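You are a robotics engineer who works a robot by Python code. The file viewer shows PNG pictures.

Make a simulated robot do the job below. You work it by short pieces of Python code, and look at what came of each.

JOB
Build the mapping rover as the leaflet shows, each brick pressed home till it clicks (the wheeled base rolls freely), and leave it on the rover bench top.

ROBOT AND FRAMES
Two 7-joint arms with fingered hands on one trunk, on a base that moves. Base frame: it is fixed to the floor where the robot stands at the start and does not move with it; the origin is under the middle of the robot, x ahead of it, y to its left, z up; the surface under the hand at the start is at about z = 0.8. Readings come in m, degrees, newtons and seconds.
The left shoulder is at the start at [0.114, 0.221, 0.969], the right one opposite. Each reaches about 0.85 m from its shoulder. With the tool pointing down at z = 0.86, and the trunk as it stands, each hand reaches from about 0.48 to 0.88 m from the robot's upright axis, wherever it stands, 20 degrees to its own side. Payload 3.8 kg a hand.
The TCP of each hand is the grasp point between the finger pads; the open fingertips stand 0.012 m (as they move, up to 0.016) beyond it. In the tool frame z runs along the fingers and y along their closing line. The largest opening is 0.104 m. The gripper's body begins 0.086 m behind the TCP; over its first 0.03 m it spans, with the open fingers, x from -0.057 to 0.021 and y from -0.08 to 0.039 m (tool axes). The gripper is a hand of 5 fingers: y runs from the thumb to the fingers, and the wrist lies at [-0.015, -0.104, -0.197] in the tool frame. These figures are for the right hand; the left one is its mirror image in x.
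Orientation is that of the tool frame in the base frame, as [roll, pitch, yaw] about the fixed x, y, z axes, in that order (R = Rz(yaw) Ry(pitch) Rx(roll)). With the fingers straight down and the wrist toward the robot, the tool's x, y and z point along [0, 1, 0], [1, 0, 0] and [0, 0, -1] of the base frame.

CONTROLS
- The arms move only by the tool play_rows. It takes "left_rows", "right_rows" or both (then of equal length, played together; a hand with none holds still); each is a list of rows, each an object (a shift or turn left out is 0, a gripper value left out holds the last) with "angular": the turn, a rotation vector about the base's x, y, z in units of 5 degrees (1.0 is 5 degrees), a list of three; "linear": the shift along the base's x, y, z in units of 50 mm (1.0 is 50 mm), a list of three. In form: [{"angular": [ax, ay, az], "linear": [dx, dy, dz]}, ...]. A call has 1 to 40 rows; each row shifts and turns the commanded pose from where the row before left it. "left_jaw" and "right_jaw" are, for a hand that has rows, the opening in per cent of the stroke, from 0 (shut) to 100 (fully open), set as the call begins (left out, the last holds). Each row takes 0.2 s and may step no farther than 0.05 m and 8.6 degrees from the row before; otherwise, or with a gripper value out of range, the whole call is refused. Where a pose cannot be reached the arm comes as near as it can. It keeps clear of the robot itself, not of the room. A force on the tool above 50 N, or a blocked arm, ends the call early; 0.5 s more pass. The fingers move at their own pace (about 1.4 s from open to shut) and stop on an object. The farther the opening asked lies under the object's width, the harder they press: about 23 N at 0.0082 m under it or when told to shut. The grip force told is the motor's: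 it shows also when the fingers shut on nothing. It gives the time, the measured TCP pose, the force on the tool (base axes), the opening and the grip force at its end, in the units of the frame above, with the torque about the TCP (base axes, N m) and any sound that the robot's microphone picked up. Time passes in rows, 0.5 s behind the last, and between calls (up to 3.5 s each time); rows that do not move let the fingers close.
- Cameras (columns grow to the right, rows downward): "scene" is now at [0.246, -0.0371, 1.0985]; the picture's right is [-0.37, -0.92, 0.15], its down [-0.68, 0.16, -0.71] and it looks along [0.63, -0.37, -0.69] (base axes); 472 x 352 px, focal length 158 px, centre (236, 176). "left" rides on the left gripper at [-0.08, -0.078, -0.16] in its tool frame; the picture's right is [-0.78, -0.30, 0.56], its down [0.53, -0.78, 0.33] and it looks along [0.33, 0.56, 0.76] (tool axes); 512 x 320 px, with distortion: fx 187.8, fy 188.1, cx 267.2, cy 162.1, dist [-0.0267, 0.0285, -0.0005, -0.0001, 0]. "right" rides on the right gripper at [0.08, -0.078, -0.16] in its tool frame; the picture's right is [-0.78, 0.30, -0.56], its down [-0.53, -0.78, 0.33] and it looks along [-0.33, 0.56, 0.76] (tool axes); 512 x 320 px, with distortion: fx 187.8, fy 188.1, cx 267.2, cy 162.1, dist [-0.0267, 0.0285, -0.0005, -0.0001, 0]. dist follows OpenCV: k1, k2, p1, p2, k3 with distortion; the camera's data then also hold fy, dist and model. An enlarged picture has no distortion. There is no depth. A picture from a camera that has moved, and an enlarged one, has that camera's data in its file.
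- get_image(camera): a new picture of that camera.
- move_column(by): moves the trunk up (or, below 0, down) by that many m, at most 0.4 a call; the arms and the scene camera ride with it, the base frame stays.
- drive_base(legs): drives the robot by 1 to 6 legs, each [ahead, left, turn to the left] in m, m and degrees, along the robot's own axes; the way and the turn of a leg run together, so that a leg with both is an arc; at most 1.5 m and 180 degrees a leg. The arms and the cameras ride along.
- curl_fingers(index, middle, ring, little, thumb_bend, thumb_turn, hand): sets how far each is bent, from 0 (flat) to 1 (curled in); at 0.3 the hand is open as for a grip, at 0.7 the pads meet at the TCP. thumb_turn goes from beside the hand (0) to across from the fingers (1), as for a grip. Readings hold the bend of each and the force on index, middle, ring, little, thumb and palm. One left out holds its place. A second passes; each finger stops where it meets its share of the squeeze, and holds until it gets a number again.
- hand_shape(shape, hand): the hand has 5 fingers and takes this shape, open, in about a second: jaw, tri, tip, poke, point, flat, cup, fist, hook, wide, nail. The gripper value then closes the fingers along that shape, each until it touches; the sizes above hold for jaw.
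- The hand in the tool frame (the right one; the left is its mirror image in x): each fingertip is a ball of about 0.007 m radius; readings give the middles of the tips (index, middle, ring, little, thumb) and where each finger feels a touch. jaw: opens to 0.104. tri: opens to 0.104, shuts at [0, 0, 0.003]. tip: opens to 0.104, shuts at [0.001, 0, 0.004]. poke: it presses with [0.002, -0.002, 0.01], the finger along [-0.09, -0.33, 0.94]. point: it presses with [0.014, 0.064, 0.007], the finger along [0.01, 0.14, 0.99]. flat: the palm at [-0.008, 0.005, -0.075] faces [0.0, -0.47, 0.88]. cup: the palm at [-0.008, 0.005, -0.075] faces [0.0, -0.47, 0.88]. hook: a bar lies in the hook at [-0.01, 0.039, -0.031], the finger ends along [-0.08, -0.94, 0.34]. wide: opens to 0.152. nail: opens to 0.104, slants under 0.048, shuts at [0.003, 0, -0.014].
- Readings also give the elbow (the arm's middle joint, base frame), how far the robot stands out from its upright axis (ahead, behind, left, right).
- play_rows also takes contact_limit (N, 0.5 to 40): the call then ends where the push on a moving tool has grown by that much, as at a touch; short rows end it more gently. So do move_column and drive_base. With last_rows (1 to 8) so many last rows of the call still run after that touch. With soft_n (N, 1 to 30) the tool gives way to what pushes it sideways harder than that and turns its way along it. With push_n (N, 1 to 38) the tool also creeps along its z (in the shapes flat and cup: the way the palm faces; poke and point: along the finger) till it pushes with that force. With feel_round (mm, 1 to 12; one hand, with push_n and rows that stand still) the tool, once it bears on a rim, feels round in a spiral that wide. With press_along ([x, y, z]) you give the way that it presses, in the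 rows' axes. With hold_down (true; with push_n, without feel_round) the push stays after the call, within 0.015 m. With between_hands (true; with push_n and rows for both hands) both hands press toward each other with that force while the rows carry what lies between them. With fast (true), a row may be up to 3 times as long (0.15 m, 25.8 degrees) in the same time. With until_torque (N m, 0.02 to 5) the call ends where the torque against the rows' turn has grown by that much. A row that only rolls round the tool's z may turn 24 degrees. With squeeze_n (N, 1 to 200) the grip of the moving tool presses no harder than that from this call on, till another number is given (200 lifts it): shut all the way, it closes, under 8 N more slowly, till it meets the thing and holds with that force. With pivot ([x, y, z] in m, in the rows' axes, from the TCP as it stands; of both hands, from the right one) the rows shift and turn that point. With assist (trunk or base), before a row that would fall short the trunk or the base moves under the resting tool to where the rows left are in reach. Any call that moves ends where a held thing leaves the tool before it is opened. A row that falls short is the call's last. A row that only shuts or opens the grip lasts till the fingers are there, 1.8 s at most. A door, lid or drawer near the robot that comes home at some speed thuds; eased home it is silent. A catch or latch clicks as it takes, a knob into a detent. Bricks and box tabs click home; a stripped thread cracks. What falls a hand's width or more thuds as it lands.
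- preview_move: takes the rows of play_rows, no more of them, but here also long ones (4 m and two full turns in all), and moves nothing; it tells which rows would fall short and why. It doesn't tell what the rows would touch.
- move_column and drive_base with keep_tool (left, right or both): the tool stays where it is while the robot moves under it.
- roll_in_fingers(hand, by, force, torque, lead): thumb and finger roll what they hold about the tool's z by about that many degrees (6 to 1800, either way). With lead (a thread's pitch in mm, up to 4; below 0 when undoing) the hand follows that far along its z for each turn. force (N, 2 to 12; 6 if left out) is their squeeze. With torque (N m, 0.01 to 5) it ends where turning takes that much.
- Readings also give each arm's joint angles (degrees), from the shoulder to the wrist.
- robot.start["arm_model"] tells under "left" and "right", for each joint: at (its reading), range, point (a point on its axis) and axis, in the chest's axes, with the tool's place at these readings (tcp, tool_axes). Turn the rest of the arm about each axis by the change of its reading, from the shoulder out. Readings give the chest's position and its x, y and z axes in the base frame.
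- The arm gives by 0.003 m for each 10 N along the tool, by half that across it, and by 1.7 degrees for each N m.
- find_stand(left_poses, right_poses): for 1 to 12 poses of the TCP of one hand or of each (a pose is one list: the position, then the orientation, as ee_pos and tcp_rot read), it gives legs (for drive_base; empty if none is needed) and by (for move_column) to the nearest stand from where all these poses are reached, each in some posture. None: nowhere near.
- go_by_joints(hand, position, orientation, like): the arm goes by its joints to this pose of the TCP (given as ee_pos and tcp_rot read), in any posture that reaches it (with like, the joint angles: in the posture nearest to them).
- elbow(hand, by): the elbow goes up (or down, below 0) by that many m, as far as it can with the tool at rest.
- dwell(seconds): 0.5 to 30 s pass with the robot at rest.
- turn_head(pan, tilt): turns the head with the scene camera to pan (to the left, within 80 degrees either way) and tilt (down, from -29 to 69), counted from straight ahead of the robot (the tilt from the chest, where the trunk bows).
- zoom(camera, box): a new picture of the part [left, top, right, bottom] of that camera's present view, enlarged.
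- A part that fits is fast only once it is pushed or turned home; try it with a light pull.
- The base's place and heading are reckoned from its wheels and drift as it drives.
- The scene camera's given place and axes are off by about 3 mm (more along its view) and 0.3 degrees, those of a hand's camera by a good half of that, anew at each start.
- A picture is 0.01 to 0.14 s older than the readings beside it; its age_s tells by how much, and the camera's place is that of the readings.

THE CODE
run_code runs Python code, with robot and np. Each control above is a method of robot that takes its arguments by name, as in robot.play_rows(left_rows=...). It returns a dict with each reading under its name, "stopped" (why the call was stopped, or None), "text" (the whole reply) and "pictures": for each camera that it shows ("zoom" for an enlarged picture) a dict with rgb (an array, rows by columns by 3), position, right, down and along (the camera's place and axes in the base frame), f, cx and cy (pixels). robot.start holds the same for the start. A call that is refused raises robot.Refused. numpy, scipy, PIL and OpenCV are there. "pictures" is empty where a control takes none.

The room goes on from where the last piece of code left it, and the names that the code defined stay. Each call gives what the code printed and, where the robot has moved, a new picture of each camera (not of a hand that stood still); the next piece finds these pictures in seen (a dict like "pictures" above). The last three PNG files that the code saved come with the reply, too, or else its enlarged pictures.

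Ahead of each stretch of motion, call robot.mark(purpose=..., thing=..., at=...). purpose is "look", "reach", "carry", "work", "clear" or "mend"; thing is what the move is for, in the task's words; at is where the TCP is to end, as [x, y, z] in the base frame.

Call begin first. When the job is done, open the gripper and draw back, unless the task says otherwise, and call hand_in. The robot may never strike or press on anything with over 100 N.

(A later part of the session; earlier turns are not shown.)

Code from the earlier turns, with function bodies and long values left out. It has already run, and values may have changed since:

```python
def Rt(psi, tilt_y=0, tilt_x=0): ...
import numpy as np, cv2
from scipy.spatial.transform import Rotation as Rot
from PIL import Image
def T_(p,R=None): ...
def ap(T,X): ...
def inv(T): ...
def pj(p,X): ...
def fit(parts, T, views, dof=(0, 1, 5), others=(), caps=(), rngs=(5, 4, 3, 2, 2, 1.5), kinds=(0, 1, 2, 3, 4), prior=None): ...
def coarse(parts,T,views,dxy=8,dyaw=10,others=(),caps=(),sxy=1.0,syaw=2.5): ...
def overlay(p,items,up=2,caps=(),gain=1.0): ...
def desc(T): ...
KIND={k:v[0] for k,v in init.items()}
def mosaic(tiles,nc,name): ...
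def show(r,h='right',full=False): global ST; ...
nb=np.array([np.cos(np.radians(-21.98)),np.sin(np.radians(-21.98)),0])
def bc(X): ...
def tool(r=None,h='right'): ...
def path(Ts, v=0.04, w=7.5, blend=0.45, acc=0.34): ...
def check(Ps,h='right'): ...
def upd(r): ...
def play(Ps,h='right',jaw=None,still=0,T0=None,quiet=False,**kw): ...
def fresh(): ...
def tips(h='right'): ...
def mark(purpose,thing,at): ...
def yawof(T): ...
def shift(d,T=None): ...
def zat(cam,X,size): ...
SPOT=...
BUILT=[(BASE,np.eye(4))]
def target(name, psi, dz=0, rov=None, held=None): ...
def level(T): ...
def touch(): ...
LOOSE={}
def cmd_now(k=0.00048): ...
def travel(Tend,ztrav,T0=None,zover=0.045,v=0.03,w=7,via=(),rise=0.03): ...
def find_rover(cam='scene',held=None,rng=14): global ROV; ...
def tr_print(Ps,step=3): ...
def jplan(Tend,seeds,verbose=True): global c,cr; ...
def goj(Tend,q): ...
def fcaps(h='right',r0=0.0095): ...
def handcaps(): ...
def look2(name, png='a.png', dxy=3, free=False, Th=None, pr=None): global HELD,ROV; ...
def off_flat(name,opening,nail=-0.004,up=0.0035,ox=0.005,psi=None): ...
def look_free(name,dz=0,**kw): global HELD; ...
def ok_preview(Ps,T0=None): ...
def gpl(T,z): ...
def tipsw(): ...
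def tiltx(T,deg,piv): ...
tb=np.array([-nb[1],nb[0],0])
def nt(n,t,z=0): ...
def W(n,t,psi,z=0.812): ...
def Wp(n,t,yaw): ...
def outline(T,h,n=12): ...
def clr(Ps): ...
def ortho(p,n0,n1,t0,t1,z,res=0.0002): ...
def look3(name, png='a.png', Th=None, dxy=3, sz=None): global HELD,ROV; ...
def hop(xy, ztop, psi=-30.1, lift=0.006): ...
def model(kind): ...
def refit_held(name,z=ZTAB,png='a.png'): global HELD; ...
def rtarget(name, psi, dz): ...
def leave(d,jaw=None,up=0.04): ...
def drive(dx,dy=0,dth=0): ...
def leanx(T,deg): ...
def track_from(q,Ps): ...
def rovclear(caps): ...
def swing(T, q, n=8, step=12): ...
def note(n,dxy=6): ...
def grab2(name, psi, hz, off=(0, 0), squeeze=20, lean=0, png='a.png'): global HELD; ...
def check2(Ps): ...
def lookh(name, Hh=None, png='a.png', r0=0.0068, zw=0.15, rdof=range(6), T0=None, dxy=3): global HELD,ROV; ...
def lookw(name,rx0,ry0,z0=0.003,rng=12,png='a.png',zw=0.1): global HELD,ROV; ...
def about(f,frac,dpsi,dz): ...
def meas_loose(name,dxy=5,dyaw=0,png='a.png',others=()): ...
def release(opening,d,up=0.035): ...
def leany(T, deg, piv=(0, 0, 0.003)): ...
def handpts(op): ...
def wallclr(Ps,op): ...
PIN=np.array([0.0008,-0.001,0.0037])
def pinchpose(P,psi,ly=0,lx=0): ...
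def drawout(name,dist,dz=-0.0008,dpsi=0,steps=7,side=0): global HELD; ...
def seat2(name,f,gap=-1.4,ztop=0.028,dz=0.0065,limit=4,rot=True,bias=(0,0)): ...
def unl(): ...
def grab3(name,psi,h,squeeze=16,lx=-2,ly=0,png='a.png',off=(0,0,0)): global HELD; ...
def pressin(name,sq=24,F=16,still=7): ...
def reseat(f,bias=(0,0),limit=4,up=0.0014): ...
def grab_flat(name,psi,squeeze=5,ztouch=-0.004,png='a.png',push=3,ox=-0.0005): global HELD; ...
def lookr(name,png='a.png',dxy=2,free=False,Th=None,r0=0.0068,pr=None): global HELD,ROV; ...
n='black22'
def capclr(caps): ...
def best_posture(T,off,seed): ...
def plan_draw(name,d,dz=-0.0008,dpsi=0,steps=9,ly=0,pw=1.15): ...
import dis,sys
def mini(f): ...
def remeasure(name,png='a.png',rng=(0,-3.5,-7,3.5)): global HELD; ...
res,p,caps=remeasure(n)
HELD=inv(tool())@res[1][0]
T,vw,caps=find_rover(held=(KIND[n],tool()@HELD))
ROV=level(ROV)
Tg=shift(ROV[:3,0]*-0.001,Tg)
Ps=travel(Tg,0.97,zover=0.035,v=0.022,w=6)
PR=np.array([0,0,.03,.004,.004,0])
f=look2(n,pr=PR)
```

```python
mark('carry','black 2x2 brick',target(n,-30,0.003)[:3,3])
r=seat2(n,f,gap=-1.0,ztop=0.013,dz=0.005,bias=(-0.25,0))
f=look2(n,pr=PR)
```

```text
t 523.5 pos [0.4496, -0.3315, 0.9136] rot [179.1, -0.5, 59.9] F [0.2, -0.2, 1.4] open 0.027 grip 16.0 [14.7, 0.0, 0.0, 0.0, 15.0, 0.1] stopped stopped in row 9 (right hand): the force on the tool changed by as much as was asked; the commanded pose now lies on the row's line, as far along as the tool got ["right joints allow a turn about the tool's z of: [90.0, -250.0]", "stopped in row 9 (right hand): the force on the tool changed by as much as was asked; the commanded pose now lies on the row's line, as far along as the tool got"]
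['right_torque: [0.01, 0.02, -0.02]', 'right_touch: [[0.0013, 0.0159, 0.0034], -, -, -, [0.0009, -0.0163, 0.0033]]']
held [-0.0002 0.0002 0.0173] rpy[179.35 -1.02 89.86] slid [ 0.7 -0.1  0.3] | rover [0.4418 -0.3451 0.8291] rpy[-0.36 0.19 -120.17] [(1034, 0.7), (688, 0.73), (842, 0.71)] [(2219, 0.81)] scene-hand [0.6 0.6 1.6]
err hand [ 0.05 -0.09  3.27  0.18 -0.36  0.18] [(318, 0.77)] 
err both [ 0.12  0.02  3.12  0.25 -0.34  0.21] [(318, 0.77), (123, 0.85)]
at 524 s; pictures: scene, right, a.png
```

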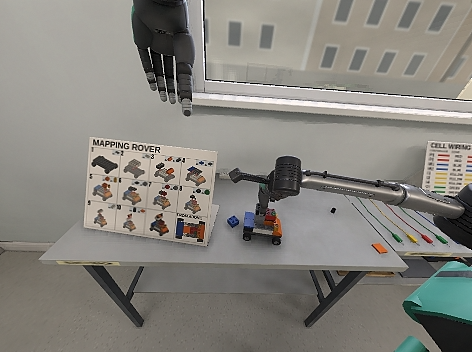

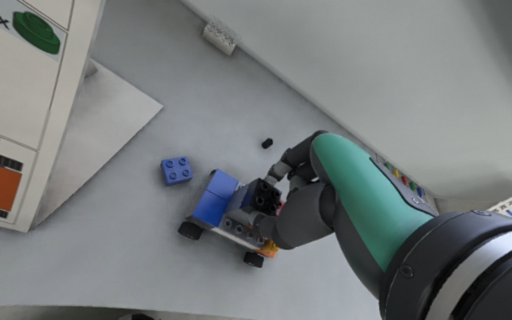

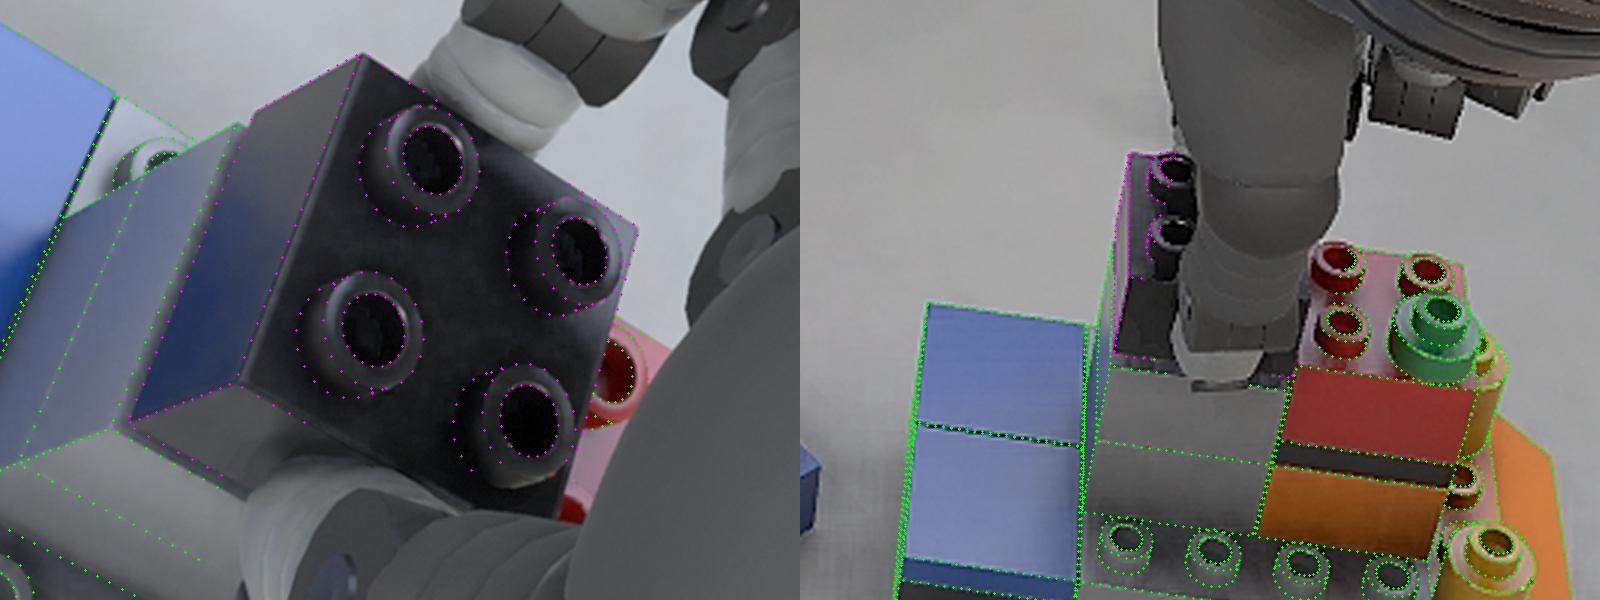

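```python
mark('work','black 2x2 brick',target(n,-30,0)[:3,3])
ok=pressin(n)
f=look2(n,pr=PR)
```

```text
t 525.2 pos [0.4485, -0.3305, 0.909] rot [178.7, -0.8, 60.0] F [-0.6, 1.3, 16.3] open 0.0255 grip 22.8 [23.7, 0.0, 0.0, 0.0, 24.8, 0.0] stopped None ["right joints allow a turn about the tool's z of: [90.0, -250.0]", 'heard: click']
['right_mean force: [-0.5, 0.32, 11.14]', 'right_torque: [0.04, 0.08, -0.01]', 'right_touch: [[0.0, 0.0156, 0.003], -, -, -, [0.0003, -0.014, 0.0031]]']
CLICK
held [-0.0011 0.0002 0.0157] rpy[178.88 -1.50 90.35] slid [-0.9  0.  -1.6] | rover [0.4404 -0.3450 0.8292] rpy[-0.31 0.12 -120.19] [(991, 0.68), (688, 0.73), (831, 0.69)] [(2183, 0.81)] scene-hand [2.  0.5 1.5]
err hand [ 0.35  0.19 -0.25  0.28 -0.44 -0.11] [(316, 0.82)] 
err both [ 0.16 -0.07  0.1   0.11 -0.43 -0.16] [(317, 0.85), (126, 0.89)]
at 525 s; pictures: scene, right, a.png
```

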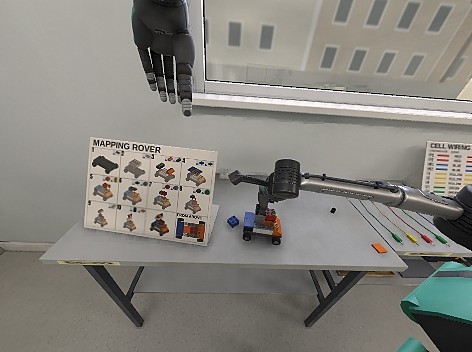

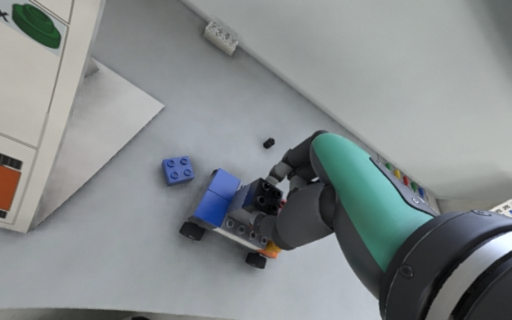

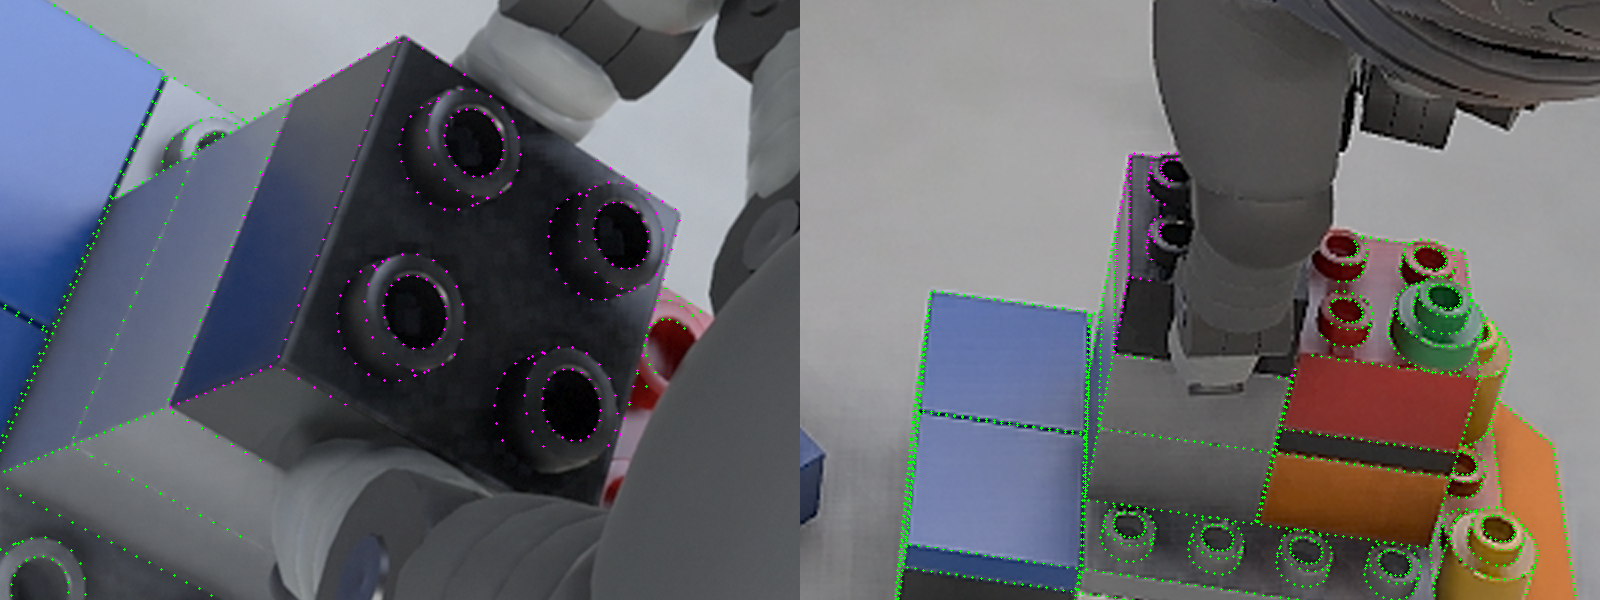

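```python
BUILT.append((KIND[n],SPOT[n]))
n='whiteB'
for f_ in [wallclr,check,jplan,track_from,pinchpose,leany,goj]: mini(f_)
print(desc(LOOSE[n]), ST['right_joint angles'])
DX=0.135
for ly in (15,20,25):
    Tg=pinchpose(LOOSE[n][:3,3]+[0,0,0.014],68,ly,-1)
    print(ly,desc(Tg),'wall',wallclr([Tg],76))
```

```text
## wallclr
min op btuple1 <fn> make_function set_function_attribute Ps get_iter ()0 ()1 return_value
## check
track Ps, h ()2 ->tr blist0 ->cl blist0 ->wl blist0 ->lo
zip Ps, tr ()2 get_iter for_iter unpack_sequence ->T unpack_sequence ->q, err ->mg, pts
armcaps pts, T None 3 bslice2 3 btuple2 [] T None 3 bslice2 None 3 bslice2 btuple2 [] ()3 ->caps, cl .append clear caps, T None 3 bslice2 3 btuple2 [] ap T blist0 (0, 0, -0.08) list_extend ()2 0.04 btuple3 blist1 + ()1 ()1
wl .append min <fn> make_function caps get_iter ()0 ()1 ()1 lo .append pts 3 [] 2 [] ()1 jump_backward
end_for
print 'rows %d leaflet %.3f wall %.3f elbow z>=%.2f joint margin %.0f ik err %.4f' len Ps ()1 min cl ()1 min wl ()1 min lo ()1 min <fn> make_function tr get_iter ()0 ()1 max <fn> make_function tr get_iter ()0 ()1 btuple6 % 'end q' np .round tr -1 [] 0 [] ()1 ()3 return_const
## jplan
chest ST ()1 unpack_sequence ->c ->cr np .array ST 'right_joint angles' [] ()1 ->q0 blist0 ->out
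seeds get_iter for_iter ->seed
ik 'right' Tend None 3 bslice2 3 btuple2 [] Tend None 3 bslice2 None 3 bslice2 btuple2 [] seed c cr 11 ('it',) ()7 unpack_sequence ->q1, err ->mg, pts jline q0, q1 ()2 ->L_
max L_ btuple1 <fn> make_function set_function_attribute L_ get_iter ()0 ()1 ->dev
verbose to_bool jif_false print np .round q1 ()1 'err %.4f mg %.0f' err, mg btuple2 % 'elbow' pts 3 [] 'min z %.3f leaflet %.3f dev %.3f' min <fn> make_function L_ get_iter ()0 ()1 min <fn> make_function L_ get_iter ()0 ()1 dev btuple3 % np .round L_ 3 -1 4 bslice3 [] get_iter a swap blist0 swap get_iter for_iter ->a, a 0 [] list_append jump_backward end_for swap ->a 2 ()2 .tolist ()0 ()6
out .append q1 ()1 jump_backward
end_for
out return_value swap
swap ->a reraise
## track_from
chest ST ()1 unpack_sequence ->c, cr blist0 ->out
Ps get_iter for_iter ->T
ik 'right' T None 3 bslice2 3 btuple2 [] T None 3 bslice2 None 3 bslice2 btuple2 [] q, c cr 10 ('it',) ()7 unpack_sequence ->q, err ->mg, pts armcaps pts, T None 3 bslice2 3 btuple2 [] T None 3 bslice2 None 3 bslice2 btuple2 [] ()3 ->caps, out .append np .round q ()1 round err 4 ()2 round clear caps ()1 3 ()2 round min <fn> make_function caps get_iter ()0 ()1 3 ()2 pts 3 [] .round 2 ()1 btuple5 ()1 jump_backward
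end_for
out return_value
## pinchpose
leany leanx T_ blist0 (0, 0, 0) list_extend Rt psi ()1 ()2 lx ()2 ly ()2 None 3 bslice2 None 3 bslice2 btuple2 [] ->R T_ np .array P ()1 R PIN @ - R ()2 return_value
## leany
T T_ piv ()1 @ T_ blist0 (0, 0, 0) list_extend Rot .from_euler 'y' deg unary_negative True ('degrees',) ()3 .as_matrix ()0 ()2 @ T_ np .array piv ()1 unary_negative ()1 @ return_value
## goj
robot .go_by_joints 'right' Tend None 3 bslice2 3 btuple2 [] get_iter x swap blist0 swap get_iter for_iter ->x float x ()1 list_append jump_backward end_for swap ->x eul Tend None 3 bslice2 None 3 bslice2 btuple2 [] ()1 get_iter x swap blist0 swap get_iter for_iter ->x float x ()1 list_append jump_backward end_for swap ->x q get_iter x swap blist0 swap get_iter for_iter ->x float x ()1 list_append jump_backward end_for swap ->x ('hand', 'position', 'orientation', 'like') ()4 ->r show r ()1 print r 'right_joint angles' [] r 'right_elbow' [] ()2 r return_value swap swap ->x reraise swap swap ->x reraise swap swap ->x reraise
[0.8080 -0.3444 0.7980] rpy[0.00 0.00 -112.14] [84.0, 77.2, -76.1, 135.2, 48.0, -88.9, 87.9]
15 [0.8081 -0.3435 0.8158] rpy[178.96 15.00 157.73] wall -0.004515257227673531
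20 [0.8078 -0.3434 0.8158] rpy[178.94 20.00 157.64] wall 0.0011279031351767548
25 [0.8075 -0.3432 0.8157] rpy[178.90 25.00 157.53] wall 0.00695167336673742
at 525 s; pictures: none, as the robot has not moved
```

```python
Tg=pinchpose(LOOSE[n][:3,3]+[0,0,0.014],67.9,26,-1)
Hv=shift(np.r_[-0.03*np.array(nb)[:2],0.07],Tg)      # hover after the drive
Hb=shift([-DX,0,0],Hv)
print(desc(Hb))
T0=tool()
A=shift([0,0,0.045],T0)
V=T_([0.54,-0.36,0.975],Rt(5))
Ps=path([T0,A,V,Hb],v=0.03,w=7.5,blend=0.42,acc=0.25)
print(len(Ps)); ok_preview(Ps); check2(Ps); tr_print(Ps)
# grasp and draw as seen from the present stand
Pg=path([Hb,shift([-DX,0,0],Tg)],v=0.02)
Tn=pinchpose(LOOSE[n][:3,3]-0.06*np.r_[np.array(nb)[:2],0]+[-DX,0,0.014],50,5,-1)
Pd=path([Pg[-1],Tn],v=0.01,w=4)
print(ok_preview(Ps+Pg+Pd)); tr_print(Ps+Pg+Pd)
```

```text
[0.6446 -0.3320 0.8857] rpy[178.89 26.00 157.41]
18
rows 18 leaflet 0.083 wall 0.172 elbow z>=1.07 joint margin 9 ik err 0.0000 end q [ 82.  59. -73.  84.  95. -47. -58.]
arm over rover 0.101 elbow end [ 0.22 -0.51  1.07]
   [ 0.4562 -0.333   0.95  ] [ 88.  78. -72. 134.  55. -90.  81.] [ 0.145  -0.5529  1.1081] 0.133
   [ 0.513  -0.3507  0.9678] [ 90.  77. -71. 120.  65. -74.  49.] [ 0.1467 -0.5524  1.1108] 0.116
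   [ 0.5577 -0.3532  0.956 ] [ 88.  73. -71. 109.  71. -62.  21.] [ 0.1652 -0.5453  1.1043] 0.1
   [ 0.5935 -0.3457  0.9294] [ 86.  69. -73. 100.  78. -52.  -8.] [ 0.1849 -0.5356  1.0935] 0.089
   [ 0.6276 -0.3366  0.9003] [ 83.  63. -73.  90.  88. -47. -41.] [ 0.2096 -0.52    1.0793] 0.09
   [ 0.6446 -0.332   0.8857] [ 82.  59. -73.  84.  95. -47. -58.] [ 0.2243 -0.5085  1.0704] 0.095
True
   [ 0.4562 -0.333   0.95  ] [ 88.  78. -72. 134.  55. -90.  81.] [ 0.145  -0.5529  1.1081] 0.133
   [ 0.513  -0.3507  0.9678] [ 90.  77. -71. 120.  65. -74.  49.] [ 0.1467 -0.5524  1.1108] 0.116
   [ 0.5577 -0.3532  0.956 ] [ 88.  73. -71. 109.  71. -62.  21.] [ 0.1652 -0.5453  1.1043] 0.1
   [ 0.5935 -0.3457  0.9294] [ 86.  69. -73. 100.  78. -52.  -8.] [ 0.1849 -0.5356  1.0935] 0.089
   [ 0.6276 -0.3366  0.9003] [ 83.  63. -73.  90.  88. -47. -41.] [ 0.2096 -0.52    1.0793] 0.09
   [ 0.6446 -0.332   0.8857] [ 82.  59. -73.  84.  95. -47. -58.] [ 0.2243 -0.5085  1.0704] 0.095
   [ 0.6586 -0.3376  0.8507] [ 79.  55. -73.  77.  96. -45. -64.] [ 0.2342 -0.4979  1.0572] 0.118
   [ 0.6725 -0.3432  0.8157] [ 76.  51. -73.  70.  99. -43. -70.] [ 0.2454 -0.4837  1.0425] 0.136
   [ 0.6569 -0.337   0.8157] [ 77.  53. -74.  72.  98. -44. -60.] [ 0.2423 -0.488   1.047 ] 0.131
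   [ 0.6338 -0.3278  0.8157] [ 78.  54. -75.  76.  97. -47. -46.] [ 0.2378 -0.4934  1.052 ] 0.112
   [ 0.6183 -0.3216  0.8158] [ 78.  55. -76.  78.  97. -49. -37.] [ 0.2346 -0.4968  1.0544] 0.103
at 525 s; pictures: scene
```

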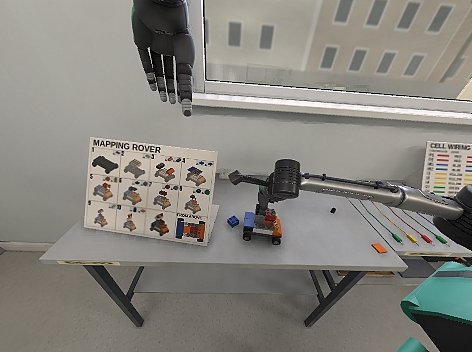

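```python
mark('clear','black 2x2 brick',shift([0,0,0.045])[:3,3])
unl()
T0=tool(); A=shift([0,0,0.045],T0)
mark('reach','white 2x4 brick',Hv[:3,3])
Ps=path([T0,A,V,Hb],v=0.03,w=7.5,blend=0.42,acc=0.25)
r=play([T0,T0]+Ps,jaw=76/104*100)
r=drive(DX)
print(desc(tool()),desc(Hv))
fresh()
note(n)
T,vw,caps=find_rover()
```

```text
t 526.1 pos [0.4486, -0.3318, 0.91] rot [178.7, -0.8, 60.0] F [-0.6, 0.0, 3.0] open 0.0251 grip 23.1 [22.0, 0.0, 0.0, 0.0, 22.6, 0.1] stopped None ["right joints allow a turn about the tool's z of: [90.0, -250.0]"]
t 531.9 pos [0.6436, -0.3314, 0.8841] rot [178.9, 26.1, 157.3] F [-0.2, -0.8, -0.5] open 0.0767 grip 0.1 [0.0, 0.0, 0.1, 0.0, 0.0, 0.1] stopped None ["right joints allow a turn about the tool's z of: [170.0, -130.0]"]
t 534.1 pos [0.7821, -0.3304, 0.8832] rot [178.9, 26.1, 157.3] F [-0.5, 0.7, 0.3] open 0.0767 grip 0.0 [0.1, 0.0, 0.1, 0.0, 0.1, 0.0] stopped None []
[0.1287, -0.052, 0.3] [0.688, 0.38, 0.335, 0.526]
[0.7821 -0.3304 0.8832] rpy[178.90 26.10 157.30] [0.7796 -0.3320 0.8857] rpy[178.89 26.00 157.41]
whiteB [0.8116 -0.3475 0.7980] rpy[0.00 0.00 -112.11] [(580, 0.69)]
rover scene [0.4423 -0.3472 0.8303] rpy[-0.21 0.12 -120.24] [(2565, 0.79)] moved [1.  2.7 1.2]
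at 534 s; pictures: scene, right, left, 1481_zoom.png, 1482_zoom.png
```

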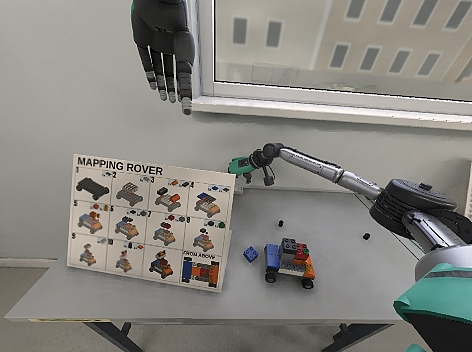

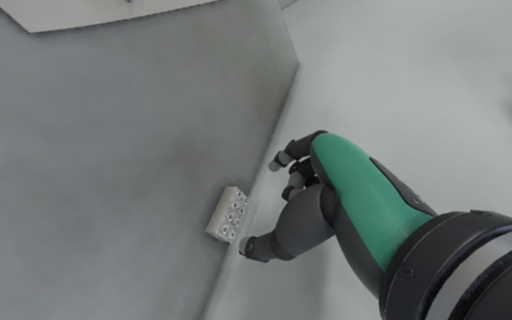

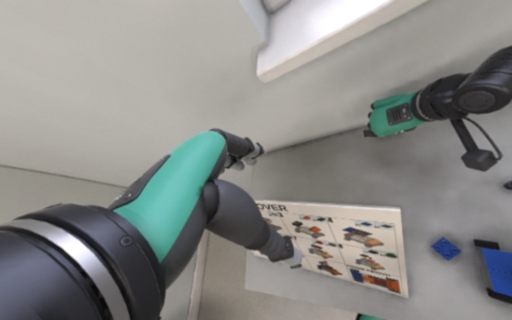

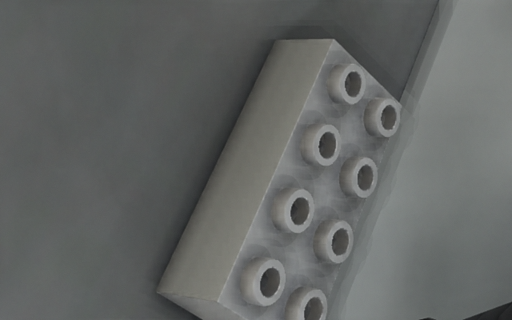

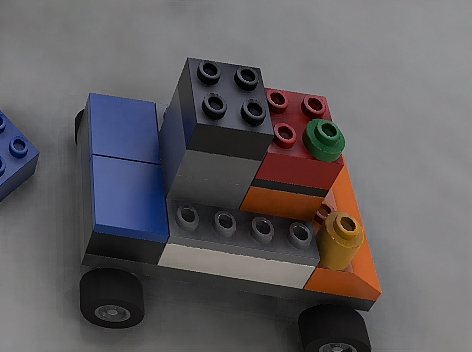

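```python
ROV=T
k=KIND[n]; caps=fcaps()
p=zat('right',LOOSE[n][:3,3]+[0,0,0.01],0.13)
T1,i1,_=fit(k,LOOSE[n],[p],dof=(0,1,5),caps=caps); print(desc(T1),i1)
T2,i2,_=fit(k,LOOSE[n],[p],dof=(0,1,2,5),caps=caps); print(desc(T2),i2)
T3,i3,_=fit(k,T2,[p],dof=range(6),caps=caps); print(desc(T3),i3)
im=overlay(p,[(k,T2)],2,caps,1.3)
import cv2
for nn,col in((0.914,(255,0,0)),(0.918,(0,255,0))):
    for t in np.arange(-0.12,0.08,0.004):
        X=np.array(nt(nn,t+float(np.dot(T2[:2,3],np.array(tb)[:2])),T2[2,3]))
        u,v=pj(p,X)*2
        if 0<=u<im.shape[1] and 0<=v<im.shape[0]: cv2.circle(im,(int(u),int(v)),1,col,-1)
Image.fromarray(im).save('a.png')
print(np.dot(T2[:2,3],np.array(nb)[:2]))
```

```text
[0.8117 -0.3474 0.7980] rpy[0.00 0.00 -112.10] [(651, 0.76)]
[0.8124 -0.3475 0.7974] rpy[0.00 0.00 -112.11] [(651, 0.76)]
[0.8125 -0.3475 0.7973] rpy[0.27 -0.05 -112.15] [(651, 0.77)]
0.8834044123021692
at 534 s; pictures: a.png
```

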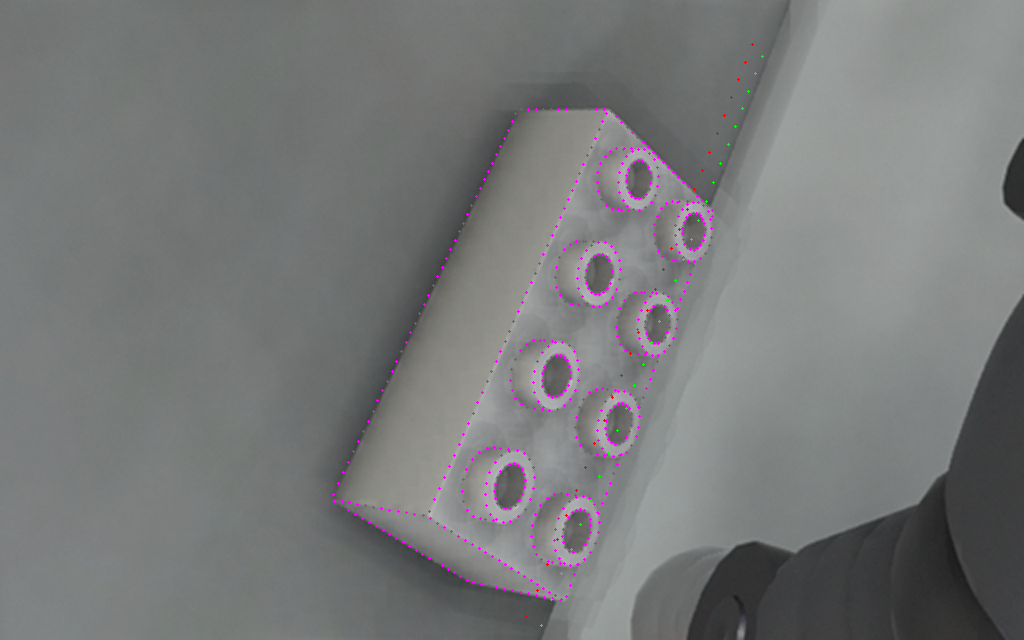

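```python
LOOSE[n]=T2.copy()
print(tips()); print(PIN)
Tg=pinchpose(LOOSE[n][:3,3]+[0,0,0.0145],67.9,25,-1)
W=np.array([ap(Tg,t) for t in tips()])
print(np.round([ap(inv(LOOSE[n]),w) for w in W],4))
print('n of tips',W[:,:2]@np.array(nb)[:2], wallclr([Tg],76))
```

```text
[[ 0.0005  0.0448  0.0037]
 [-0.0094 -0.0038 -0.0477]
 [-0.0256 -0.0069 -0.0562]
 [-0.0368 -0.0085 -0.0617]
 [-0.0002 -0.0463  0.0021]]
[ 0.0008 -0.001   0.0037]
[[-0.0458  0.0003  0.0154]
 [ 0.0037 -0.0125  0.0653]
 [ 0.007  -0.0014  0.0798]
 [ 0.0088  0.0064  0.0895]
 [ 0.0453  0.0002  0.0156]]
n of tips [0.8838 0.8709 0.882  0.8898 0.8835] -0.058847826546383535
at 534 s; pictures: none, as the robot has not moved
```

```python
import types
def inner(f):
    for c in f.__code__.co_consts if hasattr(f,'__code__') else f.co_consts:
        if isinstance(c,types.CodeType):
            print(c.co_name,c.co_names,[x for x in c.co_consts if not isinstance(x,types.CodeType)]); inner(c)
inner(wallclr)
print(type(nb),nb,type(tb),bc)
mini(handcaps)
```

```text
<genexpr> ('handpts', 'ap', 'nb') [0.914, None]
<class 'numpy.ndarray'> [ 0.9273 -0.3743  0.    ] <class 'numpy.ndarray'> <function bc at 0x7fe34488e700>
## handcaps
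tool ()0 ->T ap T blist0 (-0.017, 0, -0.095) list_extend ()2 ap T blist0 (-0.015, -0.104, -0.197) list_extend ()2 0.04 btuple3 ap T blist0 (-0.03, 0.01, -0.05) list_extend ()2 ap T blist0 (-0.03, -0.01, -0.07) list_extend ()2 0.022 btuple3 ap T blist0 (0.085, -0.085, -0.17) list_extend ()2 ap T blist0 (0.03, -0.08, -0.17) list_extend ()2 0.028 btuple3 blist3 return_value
at 534 s; pictures: none, as the robot has not moved
```

```python
for c in wallclr.__code__.co_consts:
    if isinstance(c,types.CodeType): print([ (i.opname,i.argrepr) for i in dis.get_instructions(c) if i.opname.startswith(('LOAD','BINARY','CALL'))])
mini(handpts)
hp=handpts(76)
print(hp if len(hp)<40 else len(hp))
```

```text
[('LOAD_FAST', '.0'), ('LOAD_GLOBAL', 'handpts + NULL'), ('LOAD_DEREF', 'op'), ('CALL', ''), ('LOAD_CONST', '0.914'), ('LOAD_GLOBAL', 'ap + NULL'), ('LOAD_FAST_LOAD_FAST', 'T, p'), ('CALL', ''), ('LOAD_GLOBAL', 'nb'), ('BINARY_OP', '@'), ('BINARY_OP', '-'), ('LOAD_FAST', 'r_'), ('BINARY_OP', '-'), ('CALL_INTRINSIC_1', 'INTRINSIC_STOPITERATION_ERROR')]
## handpts
op 2 / 0.007 + ->h
0 h 0.004 btuple3 0.009 btuple2 0 h 0.012 + -0.018 btuple3 0.011 btuple2 0.003 h 0.014 + -0.04 btuple3 0.012 btuple2 ((0.008, 0.03, -0.085), 0.014) 0 h unary_negative 0.003 btuple3 0.01 btuple2 0 h unary_negative 0.014 - -0.022 btuple3 0.012 btuple2 ((-0.01, 0.028, -0.085), 0.013) ((-0.028, 0.026, -0.085), 0.013) ((-0.046, 0.018, -0.085), 0.012) ((-0.046, 0.0, -0.12), 0.012) ((-0.044, 0.008, -0.05), 0.011) ((-0.028, 0.012, -0.042), 0.011) ((-0.01, 0.014, -0.036), 0.011) blist13 return_value
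[((0, 38.007, 0.004), 0.009), ((0, 38.019, -0.018), 0.011), ((0.003, 38.021, -0.04), 0.012), ((0.008, 0.03, -0.085), 0.014), ((0, -38.007, 0.003), 0.01), ((0, -38.021, -0.022), 0.012), ((-0.01, 0.028, -0.085), 0.013), ((-0.028, 0.026, -0.085), 0.013), ((-0.046, 0.018, -0.085), 0.012), ((-0.046, 0.0, -0.12), 0.012), ((-0.044, 0.008, -0.05), 0.011), ((-0.028, 0.012, -0.042), 0.011), ((-0.01, 0.014, -0.036), 0.011)]
at 534 s; pictures: none, as the robot has not moved
```

```python
for ly in (10,15,18,20,25):
    Tg=pinchpose(LOOSE[n][:3,3]+[0,0,0.0145],67.9,ly,-1)
    print(ly,'wall clr (wall at 0.920)',round(wallclr([Tg],0.076)+0.006,4), ok_preview(path([tool(),Tg],v=0.02)))
for ly in (0,5,10):
  for d in (0.03,0.045,0.06):
    Tn=pinchpose(LOOSE[n][:3,3]-d*nb+[0,0,0.0145],60,ly,-1)
    print(ly,d,round(wallclr([Tn],0.066)+0.006,4), ok_preview(path([tool(),Tg,Tn],v=0.02)))
```

```text
10 wall clr (wall at 0.920) -0.0092 True
15 wall clr (wall at 0.920) -0.0038 True
18 wall clr (wall at 0.920) -0.0004 True
20 wall clr (wall at 0.920) 0.0018 True
25 wall clr (wall at 0.920) 0.0077 True
0 0.03 0.0058 True
0 0.045 0.0208 True
0 0.06 0.0358 True
5 0.03 0.0137 True
5 0.045 0.0287 True
5 0.06 0.0437 True
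10 0.03 0.02 True
10 0.045 0.035 True
10 0.06 0.05 True
at 534 s; pictures: scene
```

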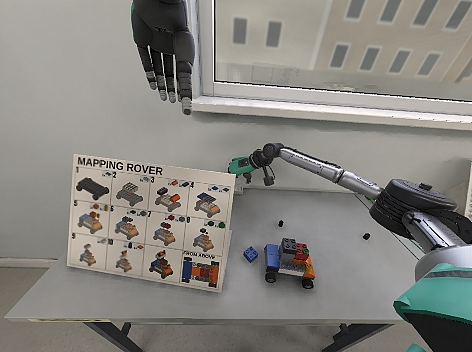

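```python
Tg=pinchpose(LOOSE[n][:3,3]+[0,0,0.0145],67.9,25,-1)
mark('reach','white 2x4 brick',Tg[:3,3])
r=play(path([tool(),shift([0,0,0.022],Tg)],v=0.022,acc=0.4))
grab3(n,67.9,0.0145,squeeze=8,lx=-1,ly=25)
```

```text
t 535.5 pos [0.8109, -0.3462, 0.8382] rot [178.8, 25.0, 157.4] F [-1.8, 0.1, 0.2] open 0.0767 grip 0.0 [0.1, 0.1, 0.0, 0.0, 0.1, 0.0] stopped None ["right joints allow a turn about the tool's z of: [20.0, -60.0]"]
t 537.0 pos [0.8122, -0.3458, 0.8155] rot [178.8, 25.0, 157.4] F [0.7, -0.1, 0.2] open 0.0767 grip 0.1 [0.0, 0.0, 0.0, 0.0, 0.0, 0.1] stopped None ["right joints allow a turn about the tool's z of: [20.0, -60.0]"]
off by [-0.2 -0.5  0.1]
t 538.9 pos [0.8122, -0.346, 0.8157] rot [178.8, 25.0, 157.4] F [-1.0, -0.1, 0.0] open 0.0585 grip 8.2 [7.5, 0.0, 0.0, 0.0, 7.6, 0.0] stopped None ["right joints allow a turn about the tool's z of: [20.0, -60.0]"]
['right_mean force: [0.11, 0.23, 0.07]', 'right_torque: [0.01, 0.02, 0.02]', 'right_touch: [[-0.0001, 0.0322, 0.0043], -, -, -, [-0.0004, -0.0313, 0.003]]']
[[ 0.      0.0368  0.0042]
 [-0.001  -0.0374  0.0033]]
in tool [0.0062 0.0009 0.0173] rpy[155.32 0.36 -90.71] [(506, 0.56)]
at 539 s; pictures: scene, right, a.png
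```

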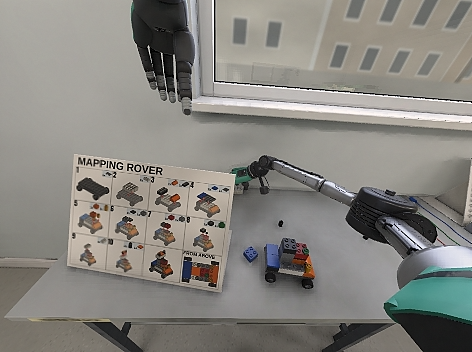

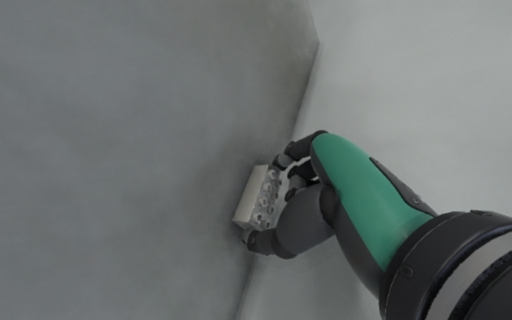

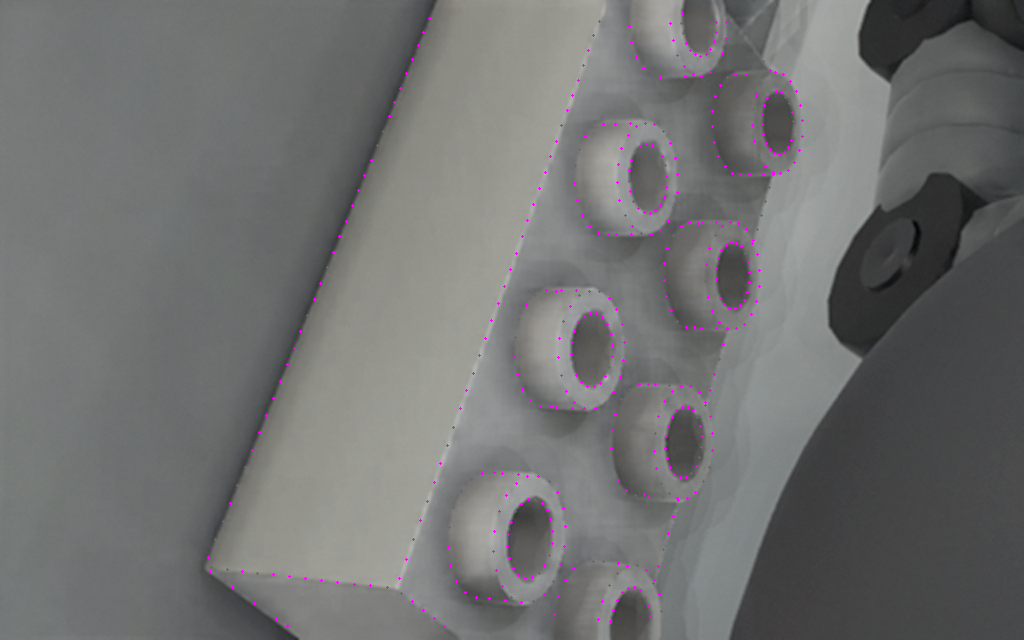

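```python
for d,dp,ly in ((0.06,-20,-5),(0.07,-30,-5),(0.06,-10,-4)):
    Ps,Tn=plan_draw(n,-d*nb,dpsi=dp,steps=10,ly=ly)
    print(d,dp,ly,desc(Ps[-1]),desc(Tn),'wall',[round(wallclr([P],0.06)+0.006,3) for P in Ps],ok_preview(Ps)); check2(Ps)
```

```text
0.06 -20 -5 [0.7584 -0.3242 0.8155] rpy[179.00 -5.00 137.98] [0.7568 -0.3250 0.7974] rpy[0.00 0.00 -132.11] wall [np.float64(0.009), np.float64(0.011), np.float64(0.014), np.float64(0.018), np.float64(0.022), np.float64(0.025), np.float64(0.026), np.float64(0.027), np.float64(0.027), np.float64(0.028)] True
rows 10 leaflet 0.132 wall 0.011 elbow z>=1.04 joint margin 58 ik err 0.0000 end q [ 77.  51. -71.  67. 104. -57. -41.]
arm over rover 0.075 elbow end [ 0.39 -0.48  1.04]
0.07 -30 -5 [0.7492 -0.3205 0.8155] rpy[179.00 -5.00 127.98] [0.7475 -0.3213 0.7974] rpy[0.00 0.00 -142.11] wall [np.float64(0.009), np.float64(0.012), np.float64(0.016), np.float64(0.021), np.float64(0.027), np.float64(0.032), np.float64(0.034), np.float64(0.037), np.float64(0.038), np.float64(0.039)] True
rows 10 leaflet 0.111 wall 0.011 elbow z>=1.04 joint margin 65 ik err 0.0000 end q [ 76.  56. -73.  78.  97. -50. -23.]
arm over rover 0.075 elbow end [ 0.37 -0.5   1.05]
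0.06 -10 -4 [0.7583 -0.3242 0.8155] rpy[179.00 -4.00 147.96] [0.7568 -0.3250 0.7974] rpy[0.00 0.00 -122.11] wall [np.float64(0.009), np.float64(0.011), np.float64(0.014), np.float64(0.018), np.float64(0.022), np.float64(0.027), np.float64(0.028), np.float64(0.029), np.float64(0.029), np.float64(0.03)] True
rows 10 leaflet 0.145 wall 0.011 elbow z>=1.04 joint margin 51 ik err 0.0000 end q [ 78.  47. -70.  61. 108. -64. -54.]
arm over rover 0.075 elbow end [ 0.4  -0.47  1.04]
at 539 s; pictures: scene
```

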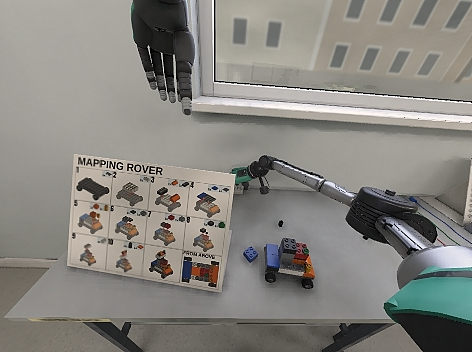

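```python
Ps,Tn=plan_draw(n,-0.06*nb,dpsi=-20,steps=10,ly=-5)
mark('carry','white 2x4 brick',Ps[-1][:3,3])
r=play(Ps,push_n=2.5,press_along=[0,0,-1]); touch()
fresh(); HELD=inv(tool())@Tn
caps=fcaps(); p=zat('right',Tn[:3,3]+[0,0,0.01],0.11)
T1=coarse(k,Tn,[p],4,3,(),caps)[0]
T1,i1,_=fit(k,T1,[p],dof=range(6),caps=caps,prior=np.array([0,0,.05,.004,.004,0])); print(desc(T1),i1,'in tool',desc(inv(tool())@T1))
Image.fromarray(overlay(p,[(k,T1)],2,caps,1.2)).save('a.png')
```

```text
t 541.3 pos [0.7582, -0.3244, 0.8145] rot [179.0, -4.9, 138.0] F [0.8, 0.3, 1.7] open 0.0576 grip 8.1 [7.1, 0.0, 0.1, 0.0, 7.1, 0.0] stopped None ["right joints allow a turn about the tool's z of: [160.0, -40.0]"]
['right_torque: [0.0, -0.03, -0.01]', 'right_touch: [[-0.0004, 0.0312, 0.0048], -, -, -, [0.0009, -0.0315, 0.0028]]']
[0.7568 -0.3223 0.7977] rpy[0.29 0.06 -132.48] [(613, 0.78)] in tool [0.0010 0.0003 0.0170] rpy[-174.80 0.90 -89.53]
at 541 s; pictures: scene, right, a.png
```

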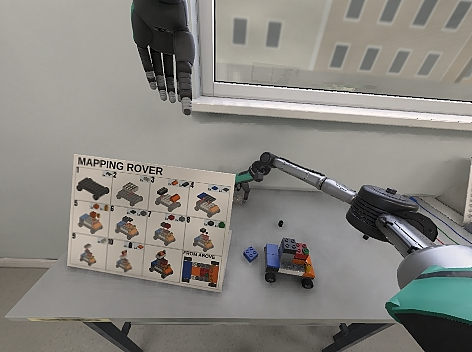

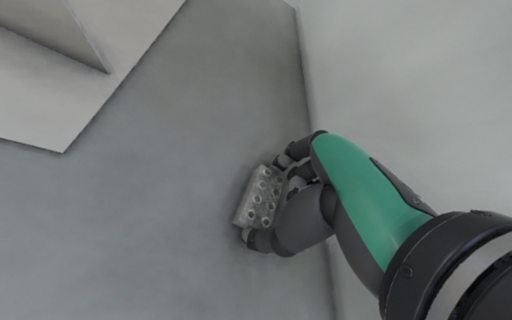

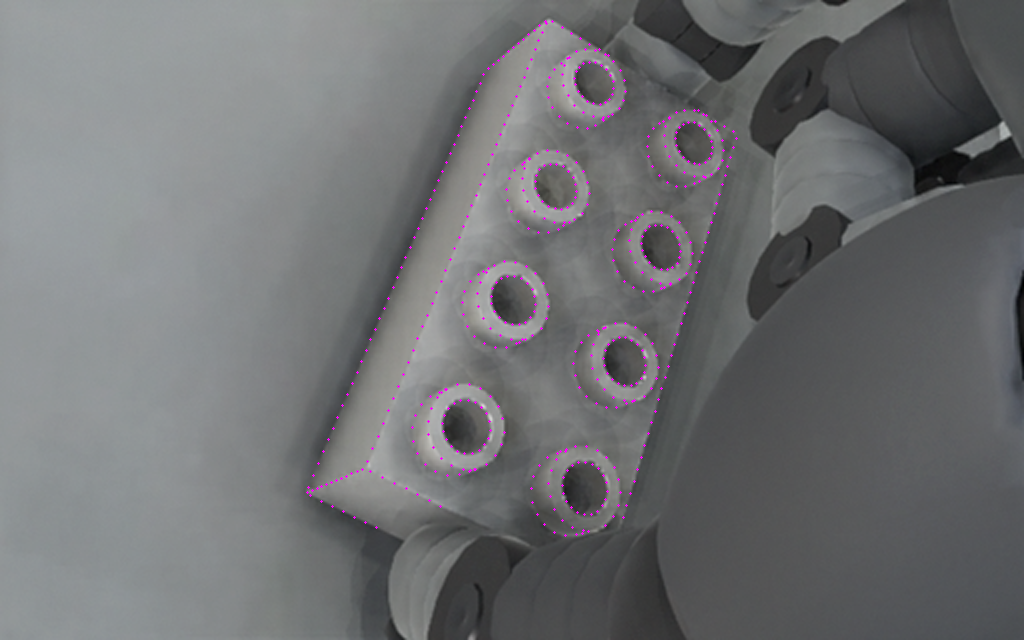

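```python
HELD=inv(tool())@T1
T0=cmd_now()
A=T0.copy();A[2,3]=0.862
V=T_([0.66,-0.385,0.95],Rt(20))
M1=T_([0.58,-0.405,0.99],Rt(-12))
Ps=path([T0,A,V,M1],v=0.03,w=7,blend=0.42,acc=0.22)
good=ok_preview(Ps,T0); check2(Ps)
if good:
    mark('carry','white 2x4 brick',M1[:3,3]+[-0.135,0,0])
    r=play([T0],still=1,T0=T0,jaw=0,squeeze_n=16)
    T0=cmd_now(); A=T0.copy();A[2,3]=0.862
    r=play(path([T0,A,V,M1],v=0.03,w=7,blend=0.42,acc=0.22),T0=T0); touch()
```

```text
rows 15 leaflet 0.087 wall 0.026 elbow z>=1.04 joint margin 14 ik err 0.0000 end q [ 89.  94. -65. 130.  72. -75.  50.]
arm over rover 0.084 elbow end [ 0.2  -0.57  1.13]
t 541.9 pos [0.7579, -0.3245, 0.8143] rot [179.0, -4.9, 138.0] F [0.2, 0.1, 2.1] open 0.0555 grip 16.4 [14.8, 0.1, 0.0, 0.1, 14.9, 0.0] stopped None ["right joints allow a turn about the tool's z of: [160.0, -40.0]"]
t 545.4 pos [0.5808, -0.4055, 0.9893] rot [179.9, -0.2, 78.1] F [0.7, 0.3, 0.8] open 0.0559 grip 16.1 [15.7, 0.0, 0.1, 0.0, 15.7, 0.1] stopped None ["right joints allow a turn about the tool's z of: [50.0, -210.0]"]
['right_torque: [-0.02, 0.02, 0.02]', 'right_touch: [[0.0015, 0.0325, 0.0042], -, -, -, [-0.002, -0.031, 0.0028]]']
at 545 s; pictures: scene, right
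```

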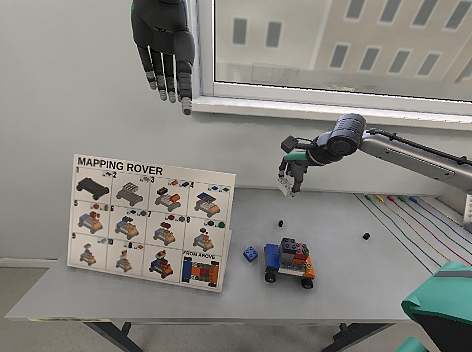

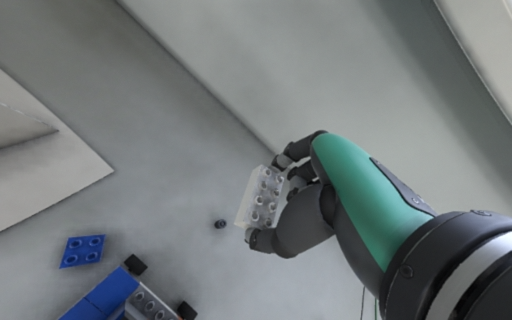

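```python
r=drive(-0.135)
res,p,caps=remeasure(n,rng=(0,3.5,7,-3.5))
best=max(res,key=lambda a:a[1][0][1]); HELD=inv(tool())@best[0]; print(desc(HELD))
Image.fromarray(overlay(p,[(k,best[0])],2,caps,1.2)).save('a.png')
T,vw,caps=find_rover(held=(KIND[n],tool()@HELD)); ROV=level(T); ROV[2,3]=0.8295
Tg=target(n,-30,0.014); print(desc(Tg))
Ps=travel(Tg,0.985,zover=0.03,v=0.022,w=6); print(len(Ps)); ok_preview(Ps); check2(Ps)
```

```text
t 547.3 pos [0.4424, -0.4049, 0.9886] rot [-179.8, -0.1, 78.0] F [-0.1, 0.3, -0.3] open 0.0559 grip 16.0 [15.3, 0.1, 0.1, 0.0, 15.3, 0.1] stopped None []
[-0.0098, -0.0524, 0.0] [0.569, 0.325, 0.336, 0.582]
0 [0.0028 0.0001 0.0170] rpy[179.07 1.71 -90.41] [(605, 0.71)]
3.5 [0.0028 0.0001 0.0170] rpy[179.07 1.71 -90.41] [(605, 0.71)]
7 [0.0028 0.0001 0.0170] rpy[179.07 1.71 -90.41] [(605, 0.71)]
-3.5 [0.0028 0.0001 0.0170] rpy[179.07 1.71 -90.41] [(605, 0.71)]
[0.0028 0.0001 0.0170] rpy[179.07 1.71 -90.41]
rover scene [0.4412 -0.3463 0.8303] rpy[-0.22 0.07 -120.21] [(2666, 0.8)] moved [-0.3 -1.4  0. ]
[0.4475 -0.3343 0.9437] rpy[178.29 0.91 59.38]
9
rows 9 leaflet 0.123 wall 0.317 elbow z>=1.10 joint margin 9 ik err 0.0000 end q [ 81.  76. -65. 135.  52. -96.  84.]
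arm over rover 0.176 elbow end [ 0.15 -0.55  1.1 ]
at 547 s; pictures: scene, right, left, a.png
```

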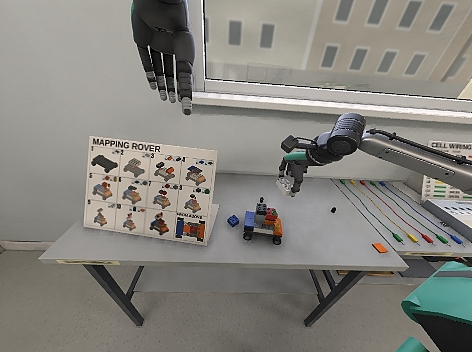

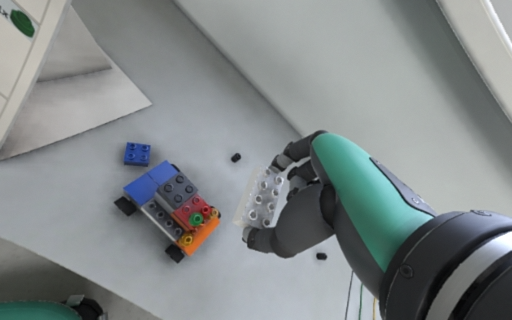

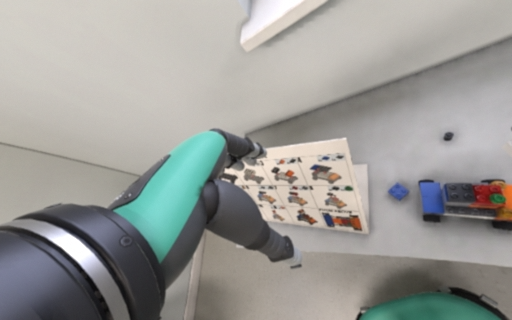

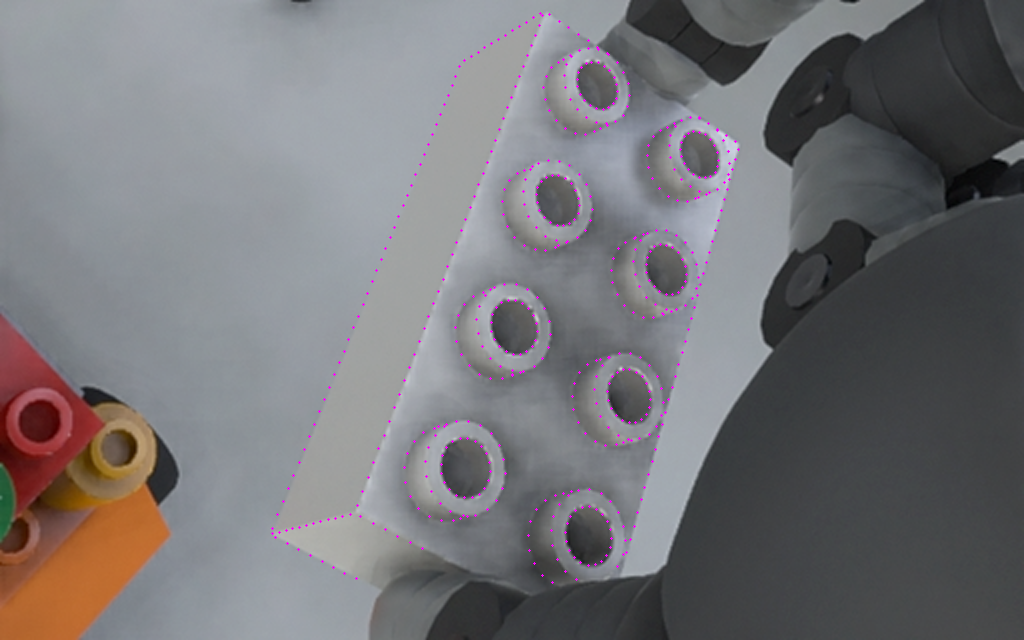

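```python
mark('carry','white 2x4 brick',Tg[:3,3])
r=play(Ps)
f=look2(n,pr=PR)
```

```text
t 549.5 pos [0.4469, -0.3347, 0.9432] rot [178.4, 1.1, 59.7] F [0.2, -1.0, -0.2] open 0.0559 grip 16.5 [15.3, 0.1, 0.0, 0.0, 15.3, 0.0] stopped None ["right joints allow a turn about the tool's z of: [90.0, -240.0]"]
held [0.0024 0.0004 0.0176] rpy[179.22 1.47 -90.47] slid [-0.3  0.4  0.6] | rover [0.4393 -0.3460 0.8283] rpy[-0.45 0.30 -120.14] [(1184, 0.67), (786, 0.7), (1071, 0.71)] [(2309, 0.8)] scene-hand [ 1.5 -0.2  2.2]
err hand [-0.41  0.75 14.36  0.44 -0.6   0.25] [(605, 0.8)] 
err both [-0.21  0.99 14.02  0.58 -0.64  0.3 ] [(605, 0.8), (256, 0.68)]
at 550 s; pictures: scene, right, a.png
```

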